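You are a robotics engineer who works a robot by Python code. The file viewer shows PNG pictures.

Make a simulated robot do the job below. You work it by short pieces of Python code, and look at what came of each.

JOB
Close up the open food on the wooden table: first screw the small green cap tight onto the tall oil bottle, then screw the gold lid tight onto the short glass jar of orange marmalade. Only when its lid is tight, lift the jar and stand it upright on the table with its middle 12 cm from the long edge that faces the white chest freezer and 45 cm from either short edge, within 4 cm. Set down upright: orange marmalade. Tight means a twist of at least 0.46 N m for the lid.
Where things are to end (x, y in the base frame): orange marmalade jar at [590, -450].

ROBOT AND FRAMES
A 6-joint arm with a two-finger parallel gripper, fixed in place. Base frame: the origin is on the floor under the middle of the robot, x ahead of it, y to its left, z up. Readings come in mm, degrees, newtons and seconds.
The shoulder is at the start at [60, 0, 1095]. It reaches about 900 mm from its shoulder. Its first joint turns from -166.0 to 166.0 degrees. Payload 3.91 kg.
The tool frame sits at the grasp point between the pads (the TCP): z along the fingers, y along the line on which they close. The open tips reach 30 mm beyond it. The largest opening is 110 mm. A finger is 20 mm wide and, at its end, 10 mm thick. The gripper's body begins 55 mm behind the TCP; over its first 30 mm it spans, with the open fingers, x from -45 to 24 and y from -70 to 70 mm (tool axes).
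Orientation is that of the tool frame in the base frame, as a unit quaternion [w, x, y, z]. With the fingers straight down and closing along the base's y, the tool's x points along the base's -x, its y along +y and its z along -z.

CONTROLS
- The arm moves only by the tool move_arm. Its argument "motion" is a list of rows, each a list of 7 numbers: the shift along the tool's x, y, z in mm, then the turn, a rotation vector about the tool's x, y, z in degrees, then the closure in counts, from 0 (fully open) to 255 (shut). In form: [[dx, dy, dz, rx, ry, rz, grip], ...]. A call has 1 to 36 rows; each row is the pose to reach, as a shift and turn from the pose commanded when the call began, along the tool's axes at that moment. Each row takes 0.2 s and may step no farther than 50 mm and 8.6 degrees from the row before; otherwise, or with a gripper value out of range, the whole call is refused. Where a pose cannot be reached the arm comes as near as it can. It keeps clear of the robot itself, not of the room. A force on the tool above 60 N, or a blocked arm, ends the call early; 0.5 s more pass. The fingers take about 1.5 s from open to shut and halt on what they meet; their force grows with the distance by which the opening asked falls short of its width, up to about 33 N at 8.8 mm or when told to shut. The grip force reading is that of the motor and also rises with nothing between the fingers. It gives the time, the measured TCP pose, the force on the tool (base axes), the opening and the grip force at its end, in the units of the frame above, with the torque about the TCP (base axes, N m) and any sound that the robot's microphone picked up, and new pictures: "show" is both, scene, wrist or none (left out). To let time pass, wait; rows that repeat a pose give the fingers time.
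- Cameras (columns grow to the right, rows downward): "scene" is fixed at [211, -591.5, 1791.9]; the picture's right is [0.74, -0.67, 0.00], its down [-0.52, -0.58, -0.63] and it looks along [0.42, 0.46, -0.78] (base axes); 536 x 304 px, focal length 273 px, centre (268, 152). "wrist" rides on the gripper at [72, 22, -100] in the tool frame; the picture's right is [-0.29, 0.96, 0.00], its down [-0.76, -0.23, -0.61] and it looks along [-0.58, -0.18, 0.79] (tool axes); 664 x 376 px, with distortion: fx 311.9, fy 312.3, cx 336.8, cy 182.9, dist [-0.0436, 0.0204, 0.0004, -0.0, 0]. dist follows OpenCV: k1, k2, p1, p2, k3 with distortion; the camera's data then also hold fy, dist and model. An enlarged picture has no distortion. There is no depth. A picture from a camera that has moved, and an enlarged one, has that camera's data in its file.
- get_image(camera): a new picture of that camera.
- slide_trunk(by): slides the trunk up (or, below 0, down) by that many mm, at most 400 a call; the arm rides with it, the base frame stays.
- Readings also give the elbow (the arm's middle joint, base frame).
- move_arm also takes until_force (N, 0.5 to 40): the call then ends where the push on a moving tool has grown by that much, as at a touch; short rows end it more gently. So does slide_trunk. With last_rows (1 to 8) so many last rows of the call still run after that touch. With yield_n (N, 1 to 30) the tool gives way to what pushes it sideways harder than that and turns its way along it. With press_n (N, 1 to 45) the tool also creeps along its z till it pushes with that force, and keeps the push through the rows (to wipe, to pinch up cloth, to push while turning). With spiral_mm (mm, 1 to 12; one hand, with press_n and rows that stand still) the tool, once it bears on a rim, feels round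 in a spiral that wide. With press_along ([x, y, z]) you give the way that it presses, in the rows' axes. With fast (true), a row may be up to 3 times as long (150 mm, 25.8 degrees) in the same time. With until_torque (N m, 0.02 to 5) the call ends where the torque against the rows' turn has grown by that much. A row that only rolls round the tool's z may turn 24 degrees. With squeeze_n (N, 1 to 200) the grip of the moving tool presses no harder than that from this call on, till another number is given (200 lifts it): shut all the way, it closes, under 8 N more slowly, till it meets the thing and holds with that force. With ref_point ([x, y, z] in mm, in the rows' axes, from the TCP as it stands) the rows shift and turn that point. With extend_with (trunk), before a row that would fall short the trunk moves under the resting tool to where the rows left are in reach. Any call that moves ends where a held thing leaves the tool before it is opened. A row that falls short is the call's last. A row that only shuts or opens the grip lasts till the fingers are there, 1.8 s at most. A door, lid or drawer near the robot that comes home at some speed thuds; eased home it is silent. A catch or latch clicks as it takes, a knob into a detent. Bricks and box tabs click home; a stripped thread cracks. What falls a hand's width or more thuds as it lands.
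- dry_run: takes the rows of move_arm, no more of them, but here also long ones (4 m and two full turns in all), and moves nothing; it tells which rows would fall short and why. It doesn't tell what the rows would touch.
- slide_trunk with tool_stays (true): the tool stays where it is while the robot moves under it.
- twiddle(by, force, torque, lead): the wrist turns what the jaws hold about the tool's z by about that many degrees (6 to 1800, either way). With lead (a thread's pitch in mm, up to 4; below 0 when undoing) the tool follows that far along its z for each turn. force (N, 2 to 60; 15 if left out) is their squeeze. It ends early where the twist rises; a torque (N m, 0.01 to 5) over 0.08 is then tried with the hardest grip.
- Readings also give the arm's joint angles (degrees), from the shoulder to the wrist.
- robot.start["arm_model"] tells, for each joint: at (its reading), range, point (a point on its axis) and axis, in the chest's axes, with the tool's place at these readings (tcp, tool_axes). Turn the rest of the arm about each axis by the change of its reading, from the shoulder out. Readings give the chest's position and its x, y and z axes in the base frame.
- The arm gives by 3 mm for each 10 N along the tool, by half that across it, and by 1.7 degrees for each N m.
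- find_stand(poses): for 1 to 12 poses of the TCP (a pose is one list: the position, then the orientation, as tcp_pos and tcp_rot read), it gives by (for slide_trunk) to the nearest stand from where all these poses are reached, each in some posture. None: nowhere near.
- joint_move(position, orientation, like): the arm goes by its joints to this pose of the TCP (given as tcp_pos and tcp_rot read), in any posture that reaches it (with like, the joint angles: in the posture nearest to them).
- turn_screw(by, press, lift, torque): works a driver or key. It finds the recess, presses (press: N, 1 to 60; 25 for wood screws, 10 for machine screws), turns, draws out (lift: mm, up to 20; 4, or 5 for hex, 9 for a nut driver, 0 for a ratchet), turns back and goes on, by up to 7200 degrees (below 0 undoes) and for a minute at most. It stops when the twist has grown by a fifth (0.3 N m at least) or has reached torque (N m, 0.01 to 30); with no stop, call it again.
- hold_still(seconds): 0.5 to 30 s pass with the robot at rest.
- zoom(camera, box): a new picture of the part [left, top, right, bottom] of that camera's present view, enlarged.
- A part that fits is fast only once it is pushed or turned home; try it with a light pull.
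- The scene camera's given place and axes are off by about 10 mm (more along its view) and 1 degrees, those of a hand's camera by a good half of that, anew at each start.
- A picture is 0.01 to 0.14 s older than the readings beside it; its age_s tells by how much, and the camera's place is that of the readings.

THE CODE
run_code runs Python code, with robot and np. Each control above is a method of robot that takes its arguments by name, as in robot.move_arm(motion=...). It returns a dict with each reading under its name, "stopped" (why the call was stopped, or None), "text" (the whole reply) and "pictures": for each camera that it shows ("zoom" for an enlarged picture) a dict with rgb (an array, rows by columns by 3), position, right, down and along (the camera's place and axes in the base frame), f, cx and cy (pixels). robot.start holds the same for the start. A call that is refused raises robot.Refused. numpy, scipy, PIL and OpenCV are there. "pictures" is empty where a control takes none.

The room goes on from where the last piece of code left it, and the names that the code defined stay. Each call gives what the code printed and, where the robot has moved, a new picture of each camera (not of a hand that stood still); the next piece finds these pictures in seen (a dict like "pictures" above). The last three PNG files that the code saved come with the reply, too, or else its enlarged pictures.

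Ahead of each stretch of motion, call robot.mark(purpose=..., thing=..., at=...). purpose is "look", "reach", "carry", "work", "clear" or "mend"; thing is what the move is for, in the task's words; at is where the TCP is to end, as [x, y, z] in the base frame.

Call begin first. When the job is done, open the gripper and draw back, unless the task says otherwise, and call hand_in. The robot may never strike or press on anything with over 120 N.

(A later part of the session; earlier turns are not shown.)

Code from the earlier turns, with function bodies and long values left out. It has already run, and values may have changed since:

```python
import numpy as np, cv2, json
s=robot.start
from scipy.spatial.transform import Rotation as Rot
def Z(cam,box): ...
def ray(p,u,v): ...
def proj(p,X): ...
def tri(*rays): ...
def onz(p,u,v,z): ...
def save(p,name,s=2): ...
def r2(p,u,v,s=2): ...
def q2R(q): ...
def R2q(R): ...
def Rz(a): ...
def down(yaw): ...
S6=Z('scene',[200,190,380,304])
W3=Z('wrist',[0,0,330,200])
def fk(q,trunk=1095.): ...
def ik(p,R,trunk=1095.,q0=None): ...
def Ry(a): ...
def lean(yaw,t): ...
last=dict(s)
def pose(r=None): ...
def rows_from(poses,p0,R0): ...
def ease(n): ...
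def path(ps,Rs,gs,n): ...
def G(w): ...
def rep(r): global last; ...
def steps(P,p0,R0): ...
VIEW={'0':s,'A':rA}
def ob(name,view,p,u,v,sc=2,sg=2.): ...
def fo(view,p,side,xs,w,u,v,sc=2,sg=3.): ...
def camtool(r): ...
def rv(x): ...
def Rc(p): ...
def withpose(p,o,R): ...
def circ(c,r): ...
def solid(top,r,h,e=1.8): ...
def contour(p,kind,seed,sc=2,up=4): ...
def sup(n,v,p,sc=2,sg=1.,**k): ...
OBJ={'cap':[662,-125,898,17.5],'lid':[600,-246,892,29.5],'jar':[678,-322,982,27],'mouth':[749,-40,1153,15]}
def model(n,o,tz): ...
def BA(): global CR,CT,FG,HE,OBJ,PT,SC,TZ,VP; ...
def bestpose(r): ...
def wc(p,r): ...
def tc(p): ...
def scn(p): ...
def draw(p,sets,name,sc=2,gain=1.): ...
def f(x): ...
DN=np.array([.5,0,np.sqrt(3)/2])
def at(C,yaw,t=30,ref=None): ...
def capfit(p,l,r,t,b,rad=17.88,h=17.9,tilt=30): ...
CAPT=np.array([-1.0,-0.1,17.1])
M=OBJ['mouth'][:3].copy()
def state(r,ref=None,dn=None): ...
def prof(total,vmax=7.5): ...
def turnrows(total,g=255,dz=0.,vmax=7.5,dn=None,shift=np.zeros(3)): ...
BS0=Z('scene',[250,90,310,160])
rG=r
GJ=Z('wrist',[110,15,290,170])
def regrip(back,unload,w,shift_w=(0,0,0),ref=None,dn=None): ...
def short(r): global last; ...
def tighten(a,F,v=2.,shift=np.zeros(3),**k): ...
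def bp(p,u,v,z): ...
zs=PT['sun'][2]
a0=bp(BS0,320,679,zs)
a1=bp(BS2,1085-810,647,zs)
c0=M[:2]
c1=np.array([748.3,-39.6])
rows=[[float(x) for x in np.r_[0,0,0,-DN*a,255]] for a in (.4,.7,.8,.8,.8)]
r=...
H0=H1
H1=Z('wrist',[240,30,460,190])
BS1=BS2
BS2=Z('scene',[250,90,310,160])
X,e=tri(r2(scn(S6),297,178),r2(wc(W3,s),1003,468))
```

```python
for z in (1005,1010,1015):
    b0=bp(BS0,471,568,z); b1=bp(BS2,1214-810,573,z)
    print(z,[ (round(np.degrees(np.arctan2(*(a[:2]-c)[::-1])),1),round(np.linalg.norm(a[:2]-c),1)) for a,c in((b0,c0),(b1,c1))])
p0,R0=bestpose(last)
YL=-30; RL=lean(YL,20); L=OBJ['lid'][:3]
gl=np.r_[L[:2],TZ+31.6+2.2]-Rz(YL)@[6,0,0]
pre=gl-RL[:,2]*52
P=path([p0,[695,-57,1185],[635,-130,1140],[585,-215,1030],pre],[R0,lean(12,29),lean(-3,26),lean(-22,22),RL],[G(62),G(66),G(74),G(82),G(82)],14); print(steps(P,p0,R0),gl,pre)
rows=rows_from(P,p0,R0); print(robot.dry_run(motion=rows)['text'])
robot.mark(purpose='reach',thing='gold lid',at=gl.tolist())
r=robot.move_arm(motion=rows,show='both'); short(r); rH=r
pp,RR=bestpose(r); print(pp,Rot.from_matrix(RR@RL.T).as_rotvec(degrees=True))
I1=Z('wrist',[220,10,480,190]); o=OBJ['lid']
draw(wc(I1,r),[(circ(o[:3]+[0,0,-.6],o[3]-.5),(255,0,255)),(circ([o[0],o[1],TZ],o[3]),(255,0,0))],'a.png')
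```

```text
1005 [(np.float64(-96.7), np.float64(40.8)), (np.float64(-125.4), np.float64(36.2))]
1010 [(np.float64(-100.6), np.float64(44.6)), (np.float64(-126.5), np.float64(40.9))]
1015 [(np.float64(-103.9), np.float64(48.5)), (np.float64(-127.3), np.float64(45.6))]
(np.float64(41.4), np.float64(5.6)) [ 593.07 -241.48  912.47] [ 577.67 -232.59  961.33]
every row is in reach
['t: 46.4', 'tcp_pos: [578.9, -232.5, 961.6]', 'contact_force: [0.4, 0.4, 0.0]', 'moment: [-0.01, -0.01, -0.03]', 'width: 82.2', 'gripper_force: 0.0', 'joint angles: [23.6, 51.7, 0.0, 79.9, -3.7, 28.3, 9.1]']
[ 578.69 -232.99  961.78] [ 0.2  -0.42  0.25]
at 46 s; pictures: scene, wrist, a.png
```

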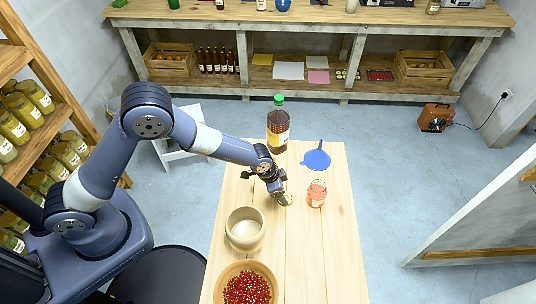

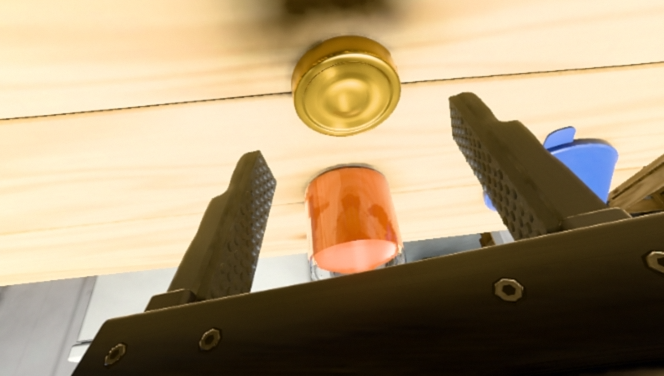

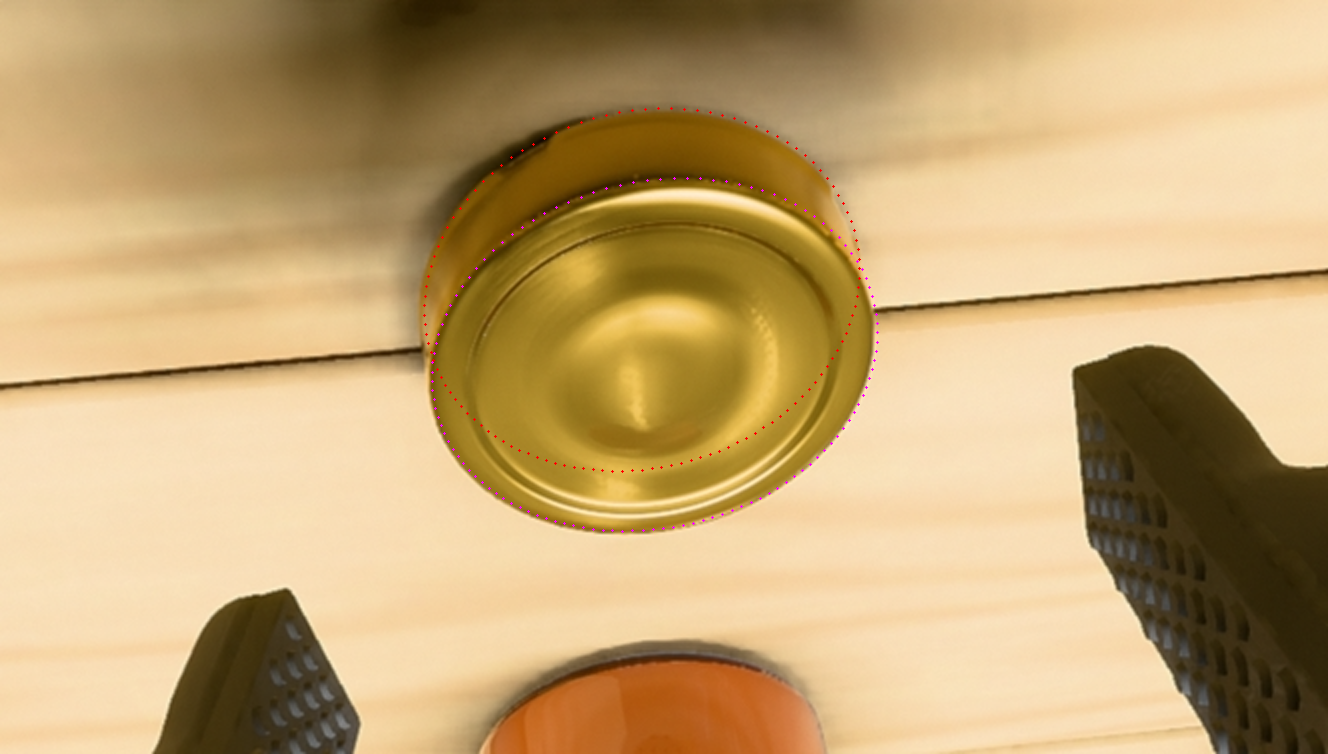

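```python
p0,R0=bestpose(last); tgt=gl+[-.1,-.3,-.3]
P=path([p0,tgt],[R0,RL],[G(82),G(72)],6)+[(tgt,RL,255)]
r=robot.move_arm(motion=rows_from(P,p0,R0),show='both'); short(r); rI=r; cmd=(tgt,RL)
pp,RR=bestpose(r); print(tgt,pp,Rot.from_matrix(RR@RL.T).as_rotvec(degrees=True),RR.T@(L-pp))
J1=Z('wrist',[220,50,480,210]); save(J1,'a.png'); save(GJ,'b.png')
```

```text
['t: 48.7', 'tcp_pos: [593.8, -242.0, 911.6]', 'contact_force: [1.6, 0.1, 2.1]', 'moment: [-0.03, -0.05, 0.01]', 'width: 60.1', 'gripper_force: 32.5', 'joint angles: [23.7, 59.2, 0.0, 75.5, -5.0, 25.5, 10.3]']
[ 592.97 -241.78  912.17] [ 593.84 -242.    911.74] [-0.01 -0.02  0.12] [ 1.85  0.05 19.91]
at 49 s; pictures: scene, wrist, a.png, b.png
```

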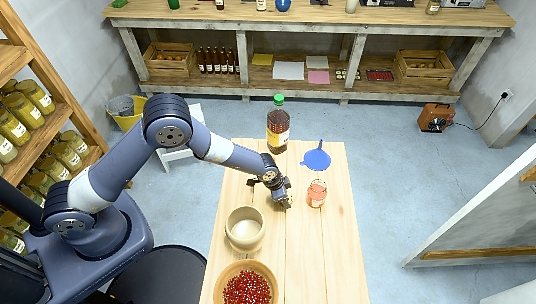

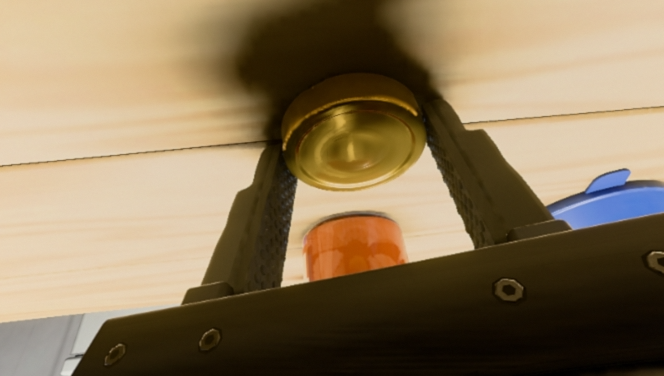

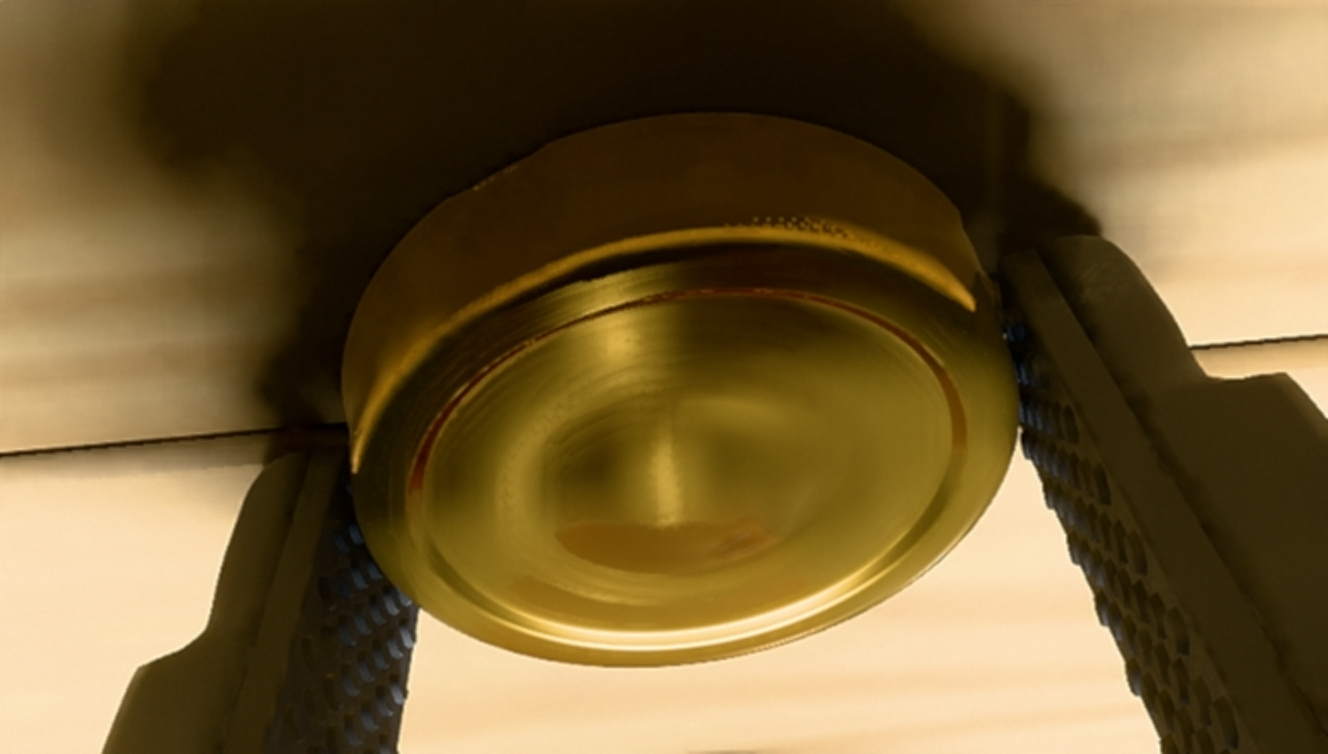

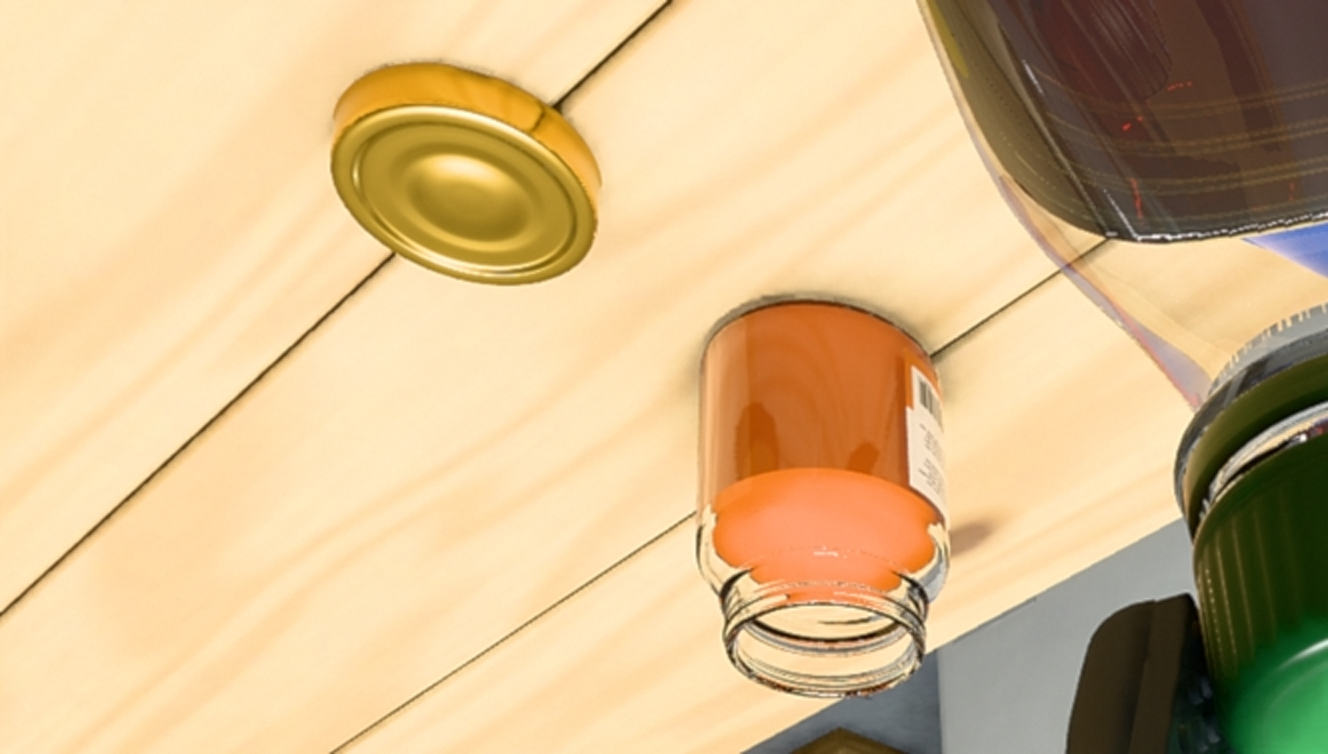

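```python
VIEW['G']=rG; VIEW['H']=rH; VIEW['I']=rI
sup('lid','G',GJ,l=331,r=602,t=62,b=286); sup('jar','G',GJ,l=723,r=927,b=699)
sup('lid','H',I1,l=422,r=875,t=110,b=533); sup('lid','I',J1,l=342,r=1021,t=112,b=667,sg=2)
BA()
cf=capfit(J1,342,1021,112,667,OBJ['lid'][3],OBJ['lid'][2]-TZ,20); print(cf)
CAPT=cf[0].copy(); DN=np.array([np.sin(np.radians(20)),0,np.cos(np.radians(20))]); J=OBJ['jar'][:3].copy(); LH=OBJ['lid'][2]-TZ
for y in (46,-100): print(ik(*at(J+[0,0,LH+8],y,20),1150,[25,70,0,30,0,70,0]))
p0,R0=cmd
W=[at([600,-246,985],-22,20),at([630,-275,1025],2,20),at([673,-316,1022],36,20),at(J+[-.4,0,LH+9],46,20)]
P=path([p0]+[w[0] for w in W],[R0]+[w[1] for w in W],[255]*5,18); print(steps(P,p0,R0))
rows=rows_from(P,p0,R0); d=robot.dry_run(motion=rows)['text']; print(d)
if d.startswith('every') and np.linalg.norm(J-[678,-320.8,982])<3:
    robot.mark(purpose='carry',thing='gold lid',at=(W[-1][0]-[0,0,17]).tolist())
    r=robot.move_arm(motion=rows,show='both'); short(r); state(r); cmd=W[-1]; rJ=r
    K1=Z('wrist',[220,20,480,210]); pp,RR=bestpose(r); ctop=pp+RR@CAPT
    draw(wc(K1,r),[(circ(J,27.2),(255,0,255)),(circ(J-[0,0,15],29.),(0,0,255)),(circ(ctop-[0,0,LH],30.1),(255,0,0)),(circ(ctop-[0,0,.6],29.6),(255,0,0))],'a.png')
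    JS0=Z('scene',[275,160,364,210]); save(JS0,'b.png')
```

```text
he [-2.   -8.81  9.13  0.04  0.03  0.35] [0.36 0.26 0.56 0.1  0.09 0.07]
sc [  0.49   5.59 -16.19   0.78  -0.39  -0.36] [3.89 3.4  3.16 0.21 0.21 0.13]
fing [-0.3   0.86 -0.05] table 878.9595552506398 0.5920251897297133
0 [ 0.08 -0.01  0.05 -0.04 -0.08  0.06] [ 306.58 -106.35 1296.25]
A [-0.04 -0.04 -0.14 -0.05  0.08  0.03] [ 450.42 -110.97 1190.89]
B [ 0.27 -0.27  0.57  0.1  -0.08 -0.09] [ 617.48 -125.75  973.57]
D [ 0.04  0.33  0.03 -0.03 -0.02  0.  ] [ 724.99  -52.83 1228.7 ]
C [-0.1  -0.39 -0.1   0.01  0.   -0.  ] [ 652.45 -124.01  911.18]
G [-0.03  0.16 -0.03  0.01  0.1   0.01] [ 745.18  -31.64 1172.43]
H [ 0.16 -0.01  0.09 -0.01 -0.01  0.  ] [ 578.84 -232.84  961.86]
I [-0.4   0.21 -0.4   0.    0.01 -0.  ] [ 593.43 -241.63  911.33]
cap [ 661.75 -124.27  896.88   17.87] [0.63 0.28 0.61 0.1 ]
lid [ 598.07 -244.67  892.88   30.09] [0.54 0.34 0.61 0.11]
jar [ 677.49 -320.66  982.63   27.55] [0.62 0.44 0.6  0.1 ]
mouth [ 747.86  -40.44 1153.45   15.  ] [1.   0.43 0.69 0.13]
big [('lid', 'B', array([-1.57,  0.72, -0.14, -0.87, -1.09, -1.03, -0.36,  0.85,  2.35,
       -1.97, -3.43, -0.23,  0.03,  0.37, -0.69, -1.44]))] cost 39.54326886699099
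(array([ 0.84, -0.33, 19.28]), array([ 0.92, -0.88, -0.95,  1.3 ]))
(array([ 33.57,  75.43,   0.  ,  18.87,  19.83,  82.4 , -81.65]), np.float64(7.848273068500738e-13))
(array([ 21.26,  75.31,  -0.  ,  19.11, -19.81,  82.01,  80.9 ]), np.float64(3.9818747450844726e-13))
(np.float64(21.2), np.float64(7.5))
every row is in reach
['t: 52.8', 'tcp_pos: [675.0, -325.2, 1021.1]', 'contact_force: [0.2, 0.0, -0.7]', 'moment: [0.02, -0.01, -0.02]', 'width: 60.1', 'gripper_force: 33.2', 'joint angles: [33.5, 75.7, 0.0, 18.3, 19.5, 82.8, -81.4]']
top [ 678.64 -320.97 1002.74] tilt [-0.35 -0.07] yaw 46.1 F [ 0.2  0.  -0.7] M about top [ 0.02 -0.01 -0.02]
at 53 s; pictures: scene, wrist, a.png, b.png
```

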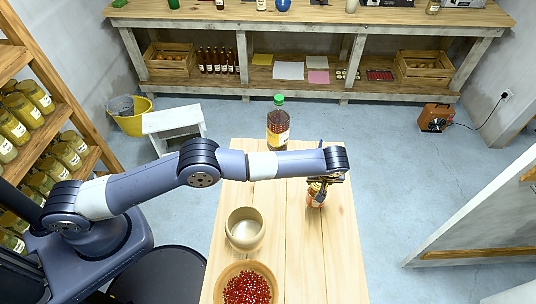

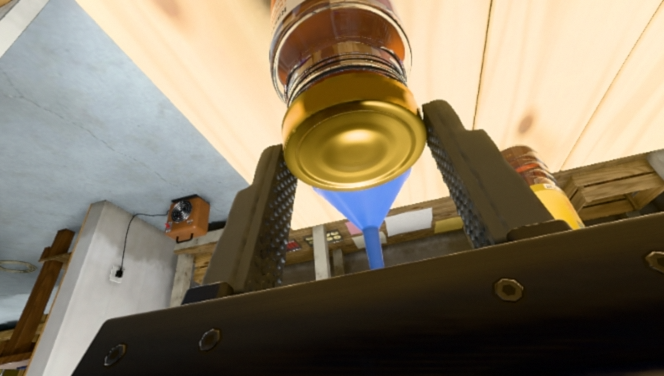

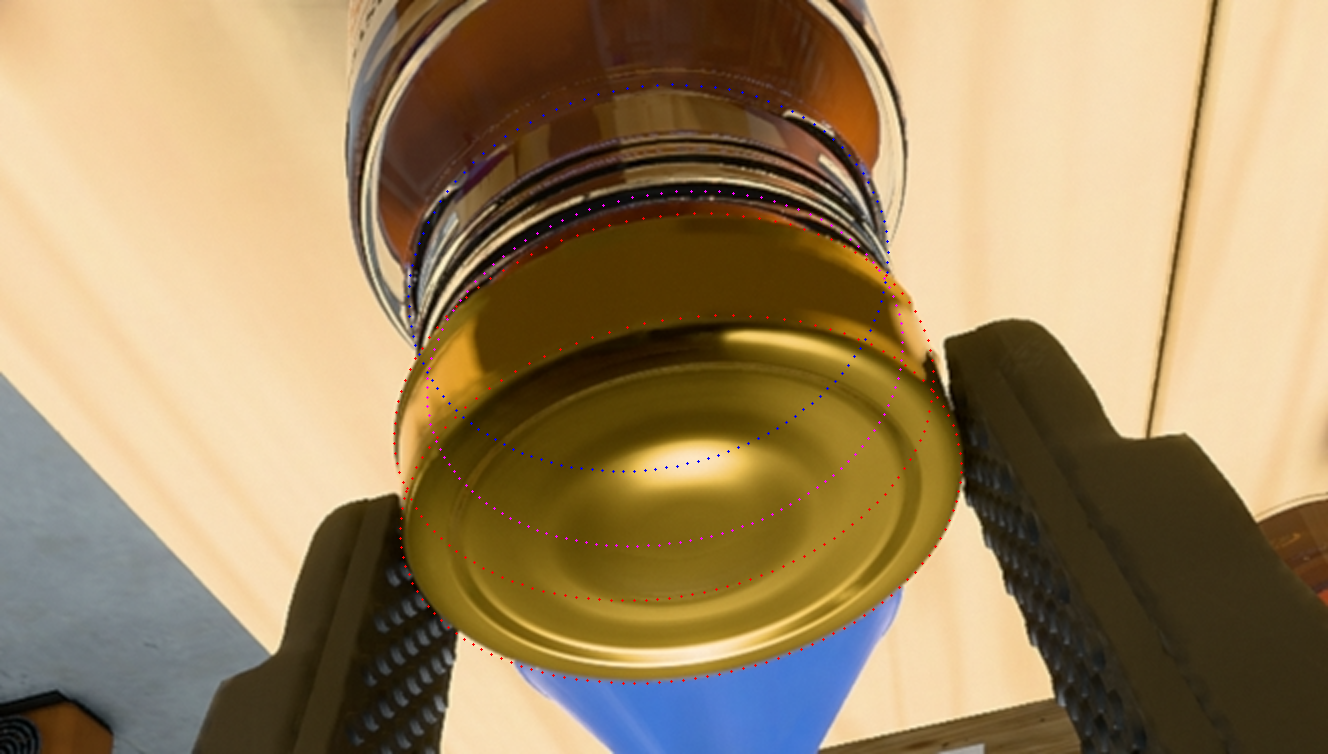

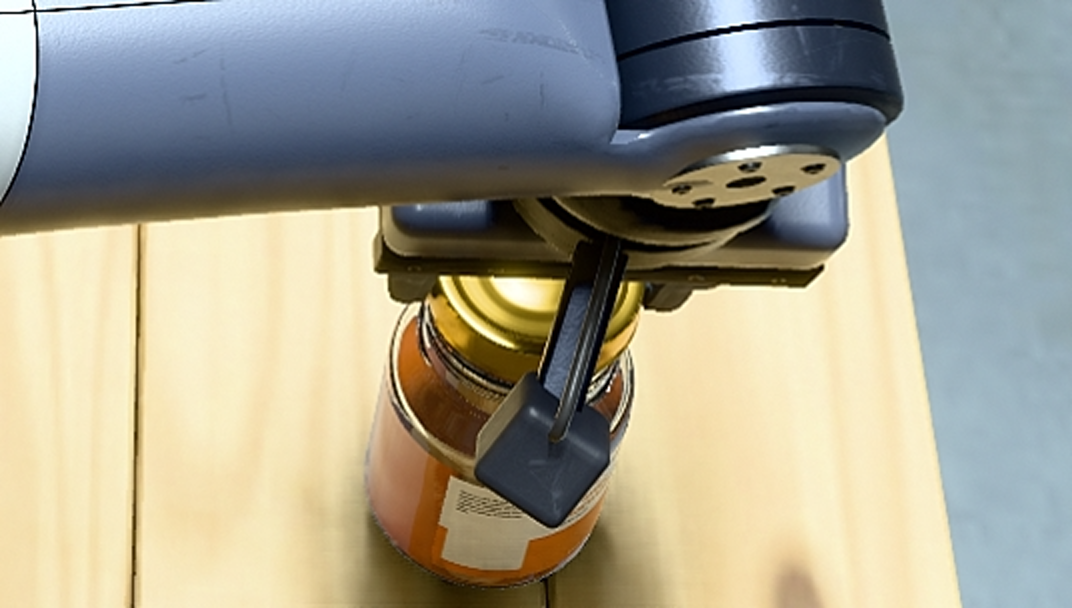

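```python
p0,R0=cmd
P=[(p0+np.array([-1.1,.3,0])*min(1,i/2)+[0,0,-1.5*i],Ry(-.25*min(1,i/2))@R0,255) for i in range(1,14)]
r=robot.move_arm(motion=rows_from(P,p0,R0),until_force=4,show='both'); short(r); state(r); rK=r
K2=Z('wrist',[220,20,480,210]); save(K2,'a.png'); JS1=Z('scene',[275,160,364,210]); save(np.hstack([JS0['rgb'][:,120:390],JS1['rgb'][:,120:390]]),'b.png',3)
```

```text
['t: 55.9', 'tcp_pos: [672.6, -324.6, 1007.7]', 'contact_force: [-0.8, -0.8, 0.1]', 'moment: [0.0, 0.07, 0.02]', 'width: 60.1', 'gripper_force: 32.7', 'joint angles: [33.6, 75.7, 0.0, 20.9, 20.0, 80.1, -82.6]', "stopped in row 13: the force on the tool changed by as much as was asked; the commanded pose now lies on the row's line, as far along as the tool got"]
top [ 677.5  -320.45  988.36] tilt [0.19 0.07] yaw 46.0 F [-0.8 -0.8  0.1] M about top [0.01 0.06 0.02]
at 56 s; pictures: scene, wrist, a.png, b.png
```

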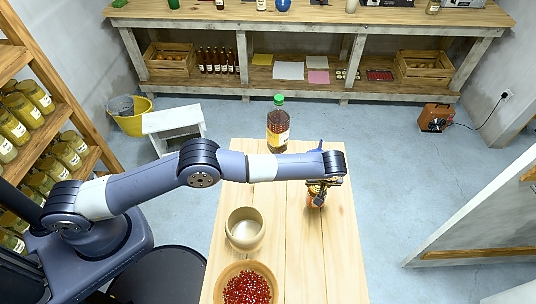

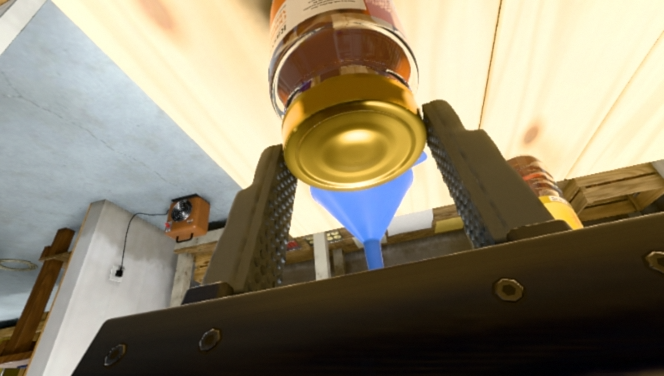

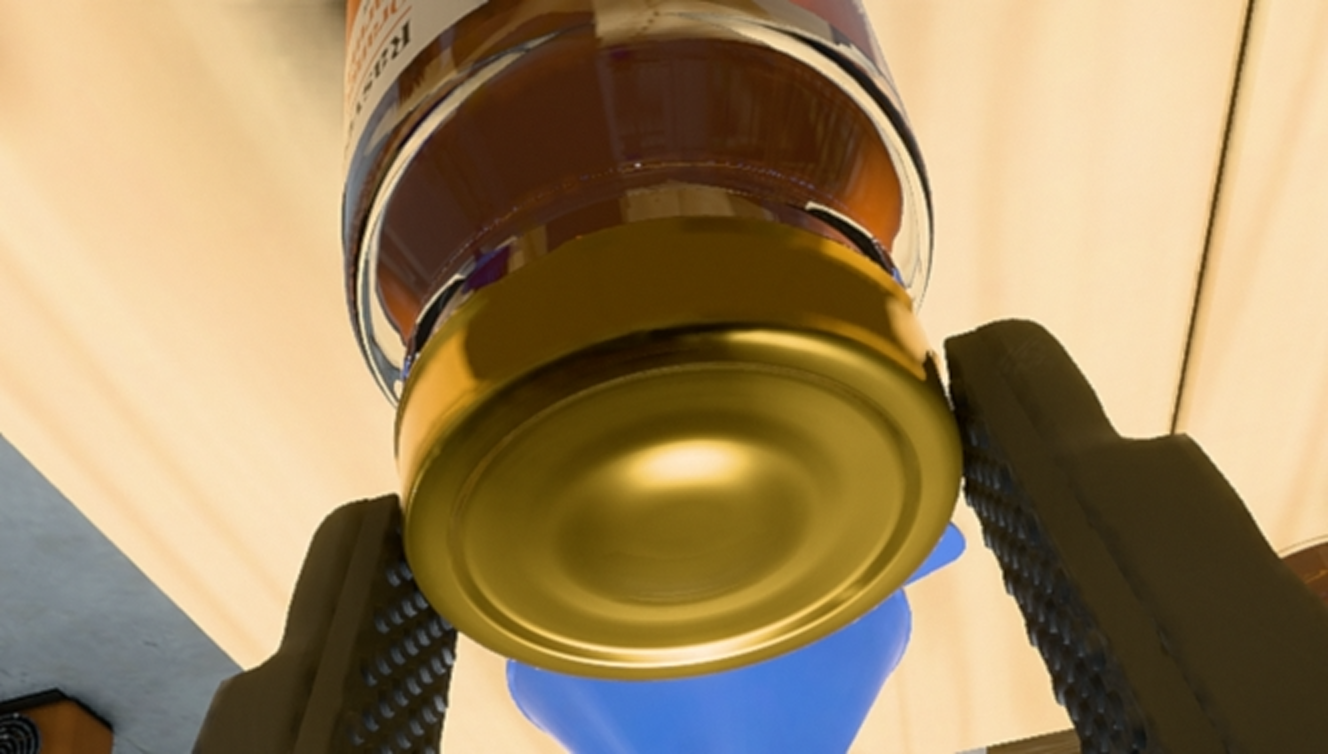

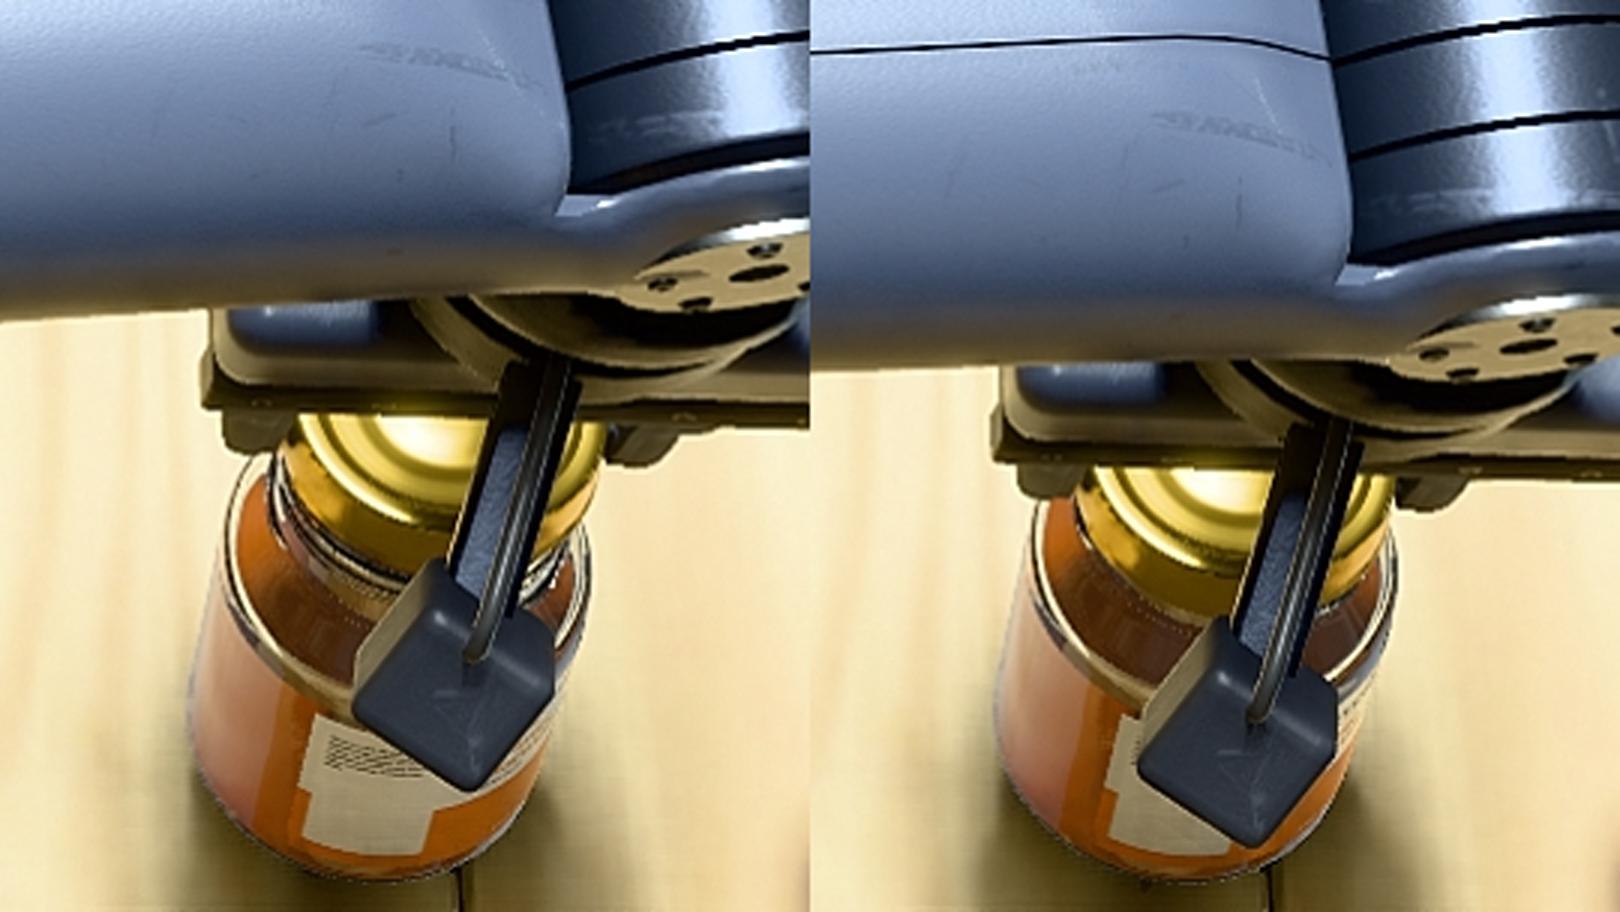

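```python
robot.mark(purpose='work',thing='gold lid',at=at([677.5,-320.6,987],-100,20)[0].tolist())
r=robot.move_arm(motion=turnrows(146,dz=1.2),ref_point=CAPT.tolist(),press_n=10,press_along=DN.tolist(),until_torque=0.3,show='both'); short(r); state(r)
K3=Z('wrist',[220,20,480,210]); save(K3,'a.png'); JS2=Z('scene',[275,160,364,210]); save(np.hstack([JS0['rgb'][:,120:390],JS2['rgb'][:,120:390]]),'b.png',3)
```

```text
['t: 60.7', 'tcp_pos: [678.9, -313.8, 1004.7]', 'contact_force: [-0.4, -0.9, 8.7]', 'moment: [-0.14, 0.32, 0.04]', 'width: 60.1', 'gripper_force: 32.7', 'joint angles: [21.1, 75.9, 0.0, 20.8, -20.3, 79.9, 81.7]']
top [ 677.13 -319.92  986.42] tilt [-0.28 -0.37] yaw -99.7 F [-0.4 -0.9  8.7] M about top [-0.07  0.3   0.04]
at 61 s; pictures: scene, wrist, a.png, b.png
```

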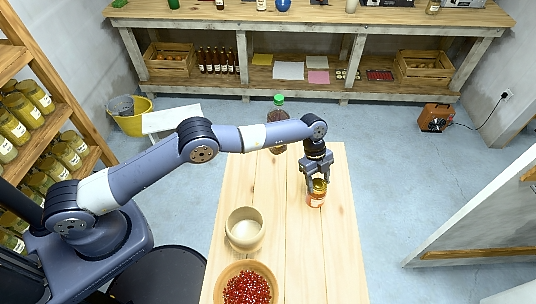

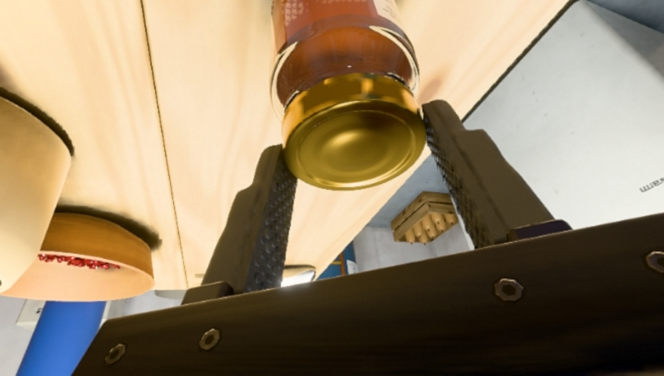

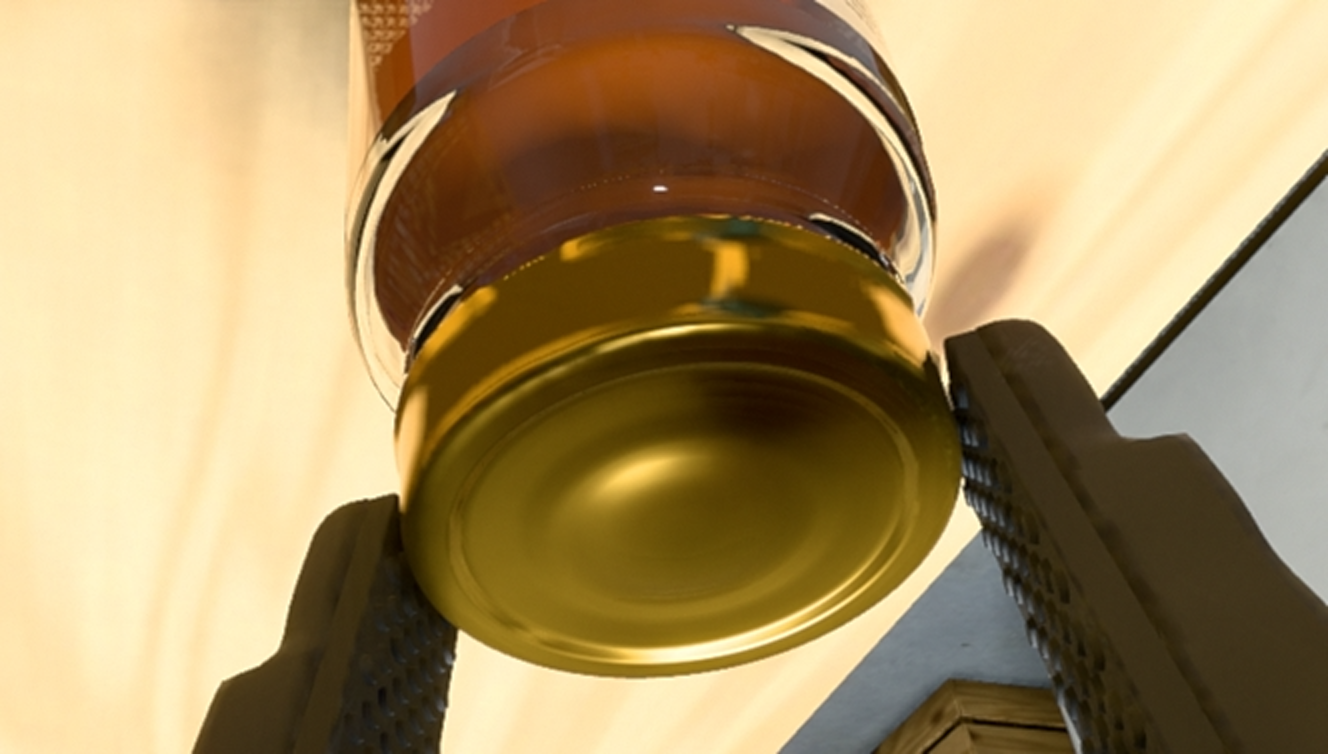

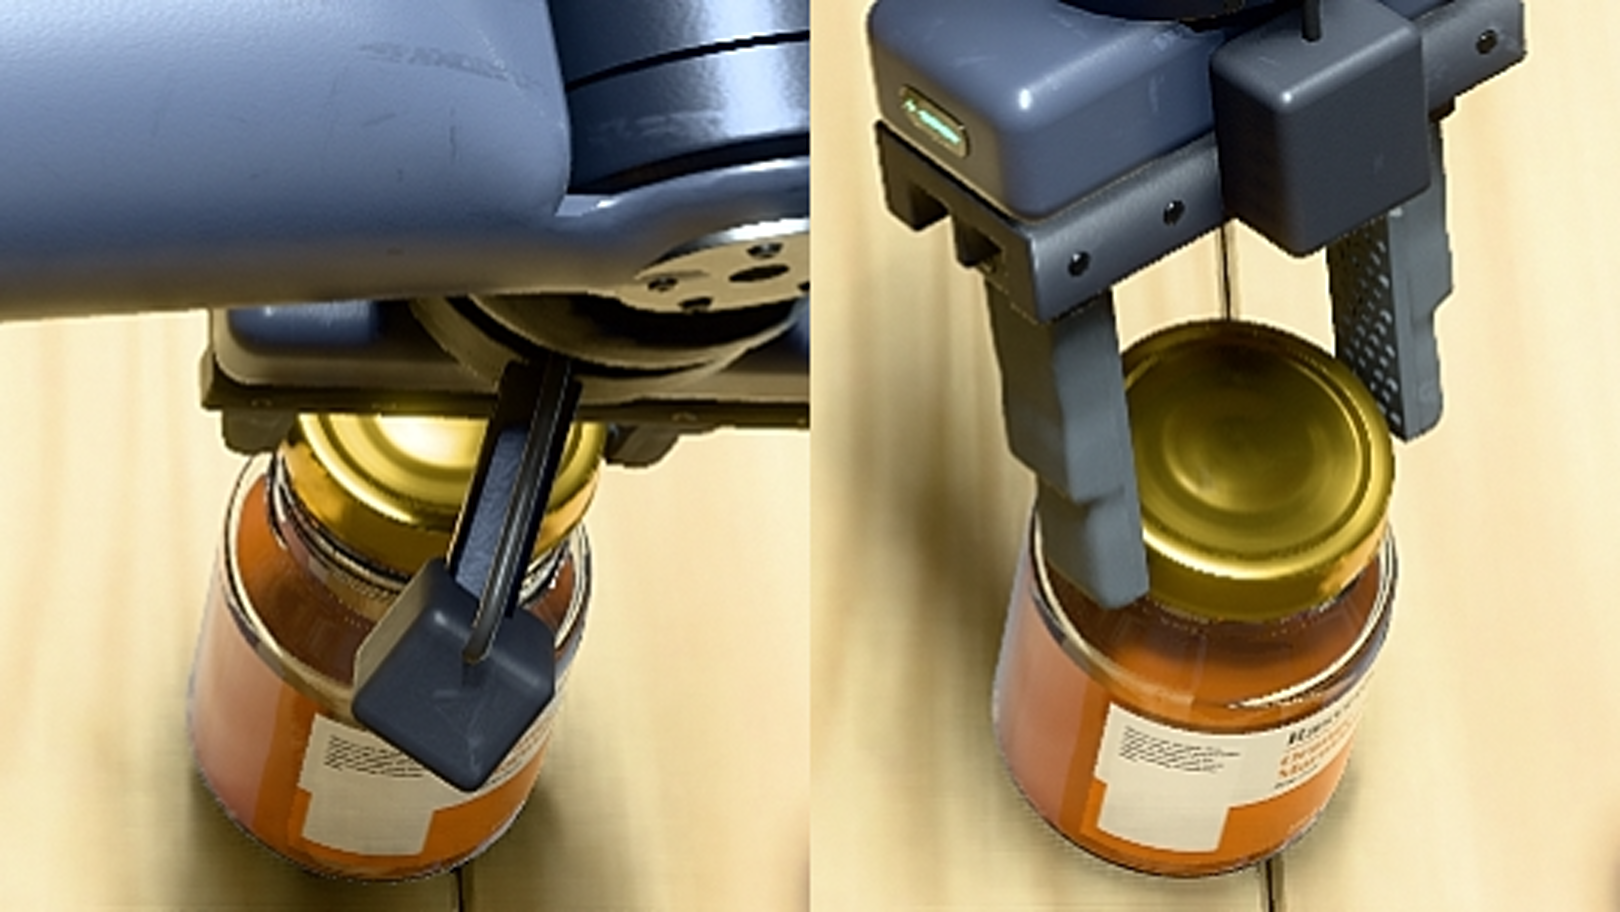

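```python
r=regrip(146,2.6,76,(-.2,0,2.8)); short(r); state(r)
K4=Z('wrist',[220,20,480,210]); pp,RR=bestpose(r); ctop=pp+RR@CAPT
draw(wc(K4,r),[(circ(ctop-[0,0,LH],30.1),(255,0,0)),(circ(ctop-[0,0,.6],29.6),(255,0,0))],'a.png')
```

```text
['t: 67.8', 'tcp_pos: [673.9, -322.0, 1004.5]', 'contact_force: [0.8, 0.5, -1.5]', 'moment: [-0.02, 0.03, 0.02]', 'width: 59.9', 'gripper_force: 32.9', 'joint angles: [33.6, 75.9, 0.0, 20.8, 19.9, 80.1, -82.5]']
top [ 677.81 -319.38  986.6 ] tilt [-0.06 -0.08] yaw 46.0 F [ 0.8  0.5 -1.5] M about top [-0.02  0.04  0.02]
at 68 s; pictures: scene, wrist, a.png
```

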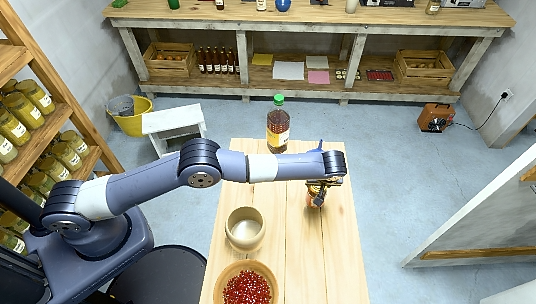

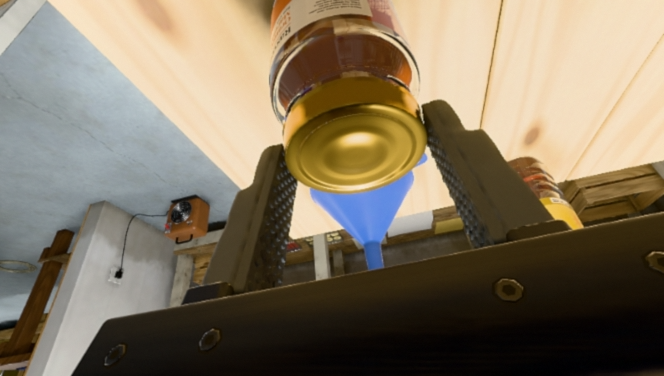

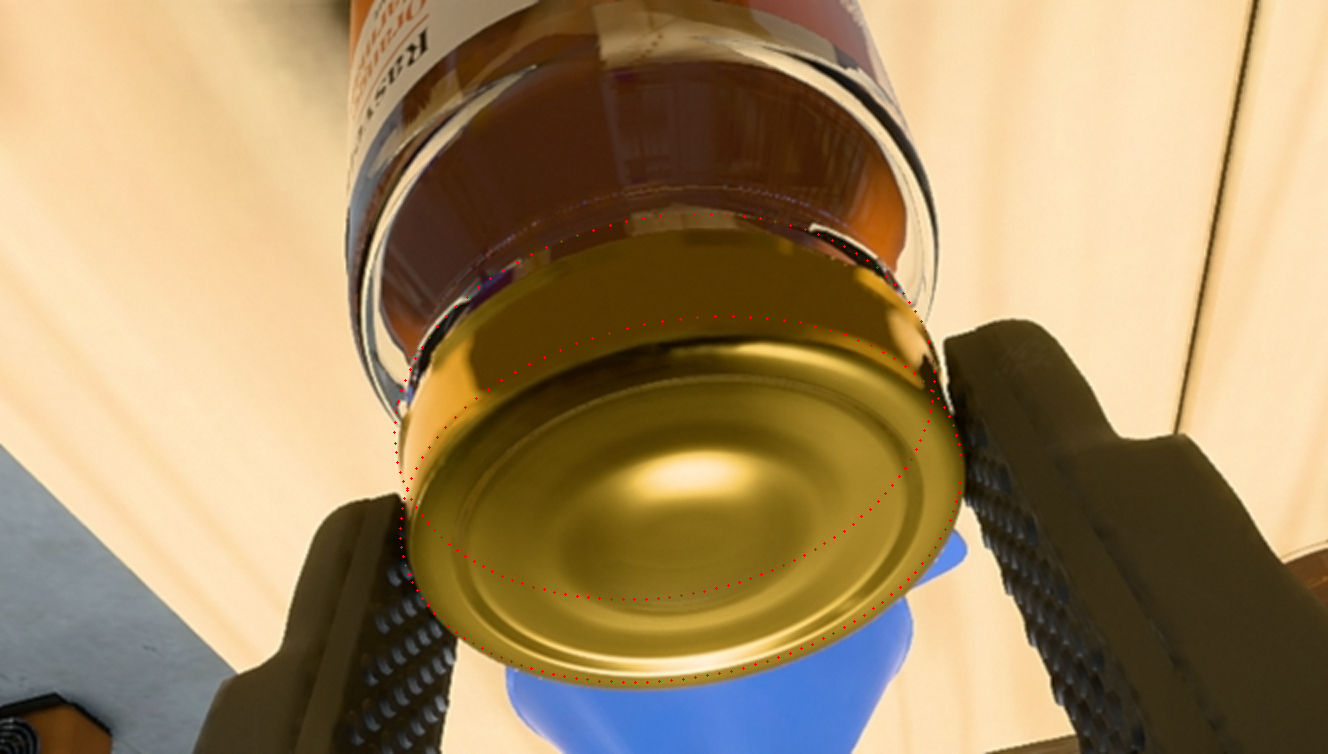

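```python
cf=capfit(K4,400,966,228,689,OBJ['lid'][3],LH,20); print(cf, capfit(K2,394,963,216,681,OBJ['lid'][3],LH,20))
CAPT=cf[0].copy(); CAPT[1]=0
r=robot.move_arm(motion=turnrows(140,dz=1.2,vmax=7),ref_point=CAPT.tolist(),press_n=16,press_along=DN.tolist(),until_torque=0.15,show='both'); short(r); state(r)
K5=Z('wrist',[220,20,480,210]); save(K5,'a.png'); JS3=Z('scene',[275,160,364,210]); save(np.hstack([JS2['rgb'][:,120:390],JS3['rgb'][:,120:390]]),'b.png',3)
```

```text
(array([-0.55, -0.23, 19.39]), array([ 0.35, -0.34, -0.37,  0.5 ])) (array([ 0.65, -0.39, 19.53]), array([ 0.75, -0.72, -0.78,  1.06]))
['t: 72.1', 'tcp_pos: [677.2, -311.2, 1003.9]', 'contact_force: [-0.4, 0.7, 1.7]', 'moment: [-0.01, 0.05, -0.01]', 'width: 59.9', 'gripper_force: 32.7', 'joint angles: [22.4, 67.4, 0.0, 38.6, -17.3, 60.5, 53.9]', 'stopped in row 19: the torque grew by the amount asked; the commanded pose is now the measured one']
top [ 680.13 -318.1   985.34] tilt [ 0.39 -0.71] yaw -69.5 F [-0.4  0.7  1.7] M about top [-0.01  0.05 -0.01]
at 72 s; pictures: scene, wrist, a.png, b.png
```

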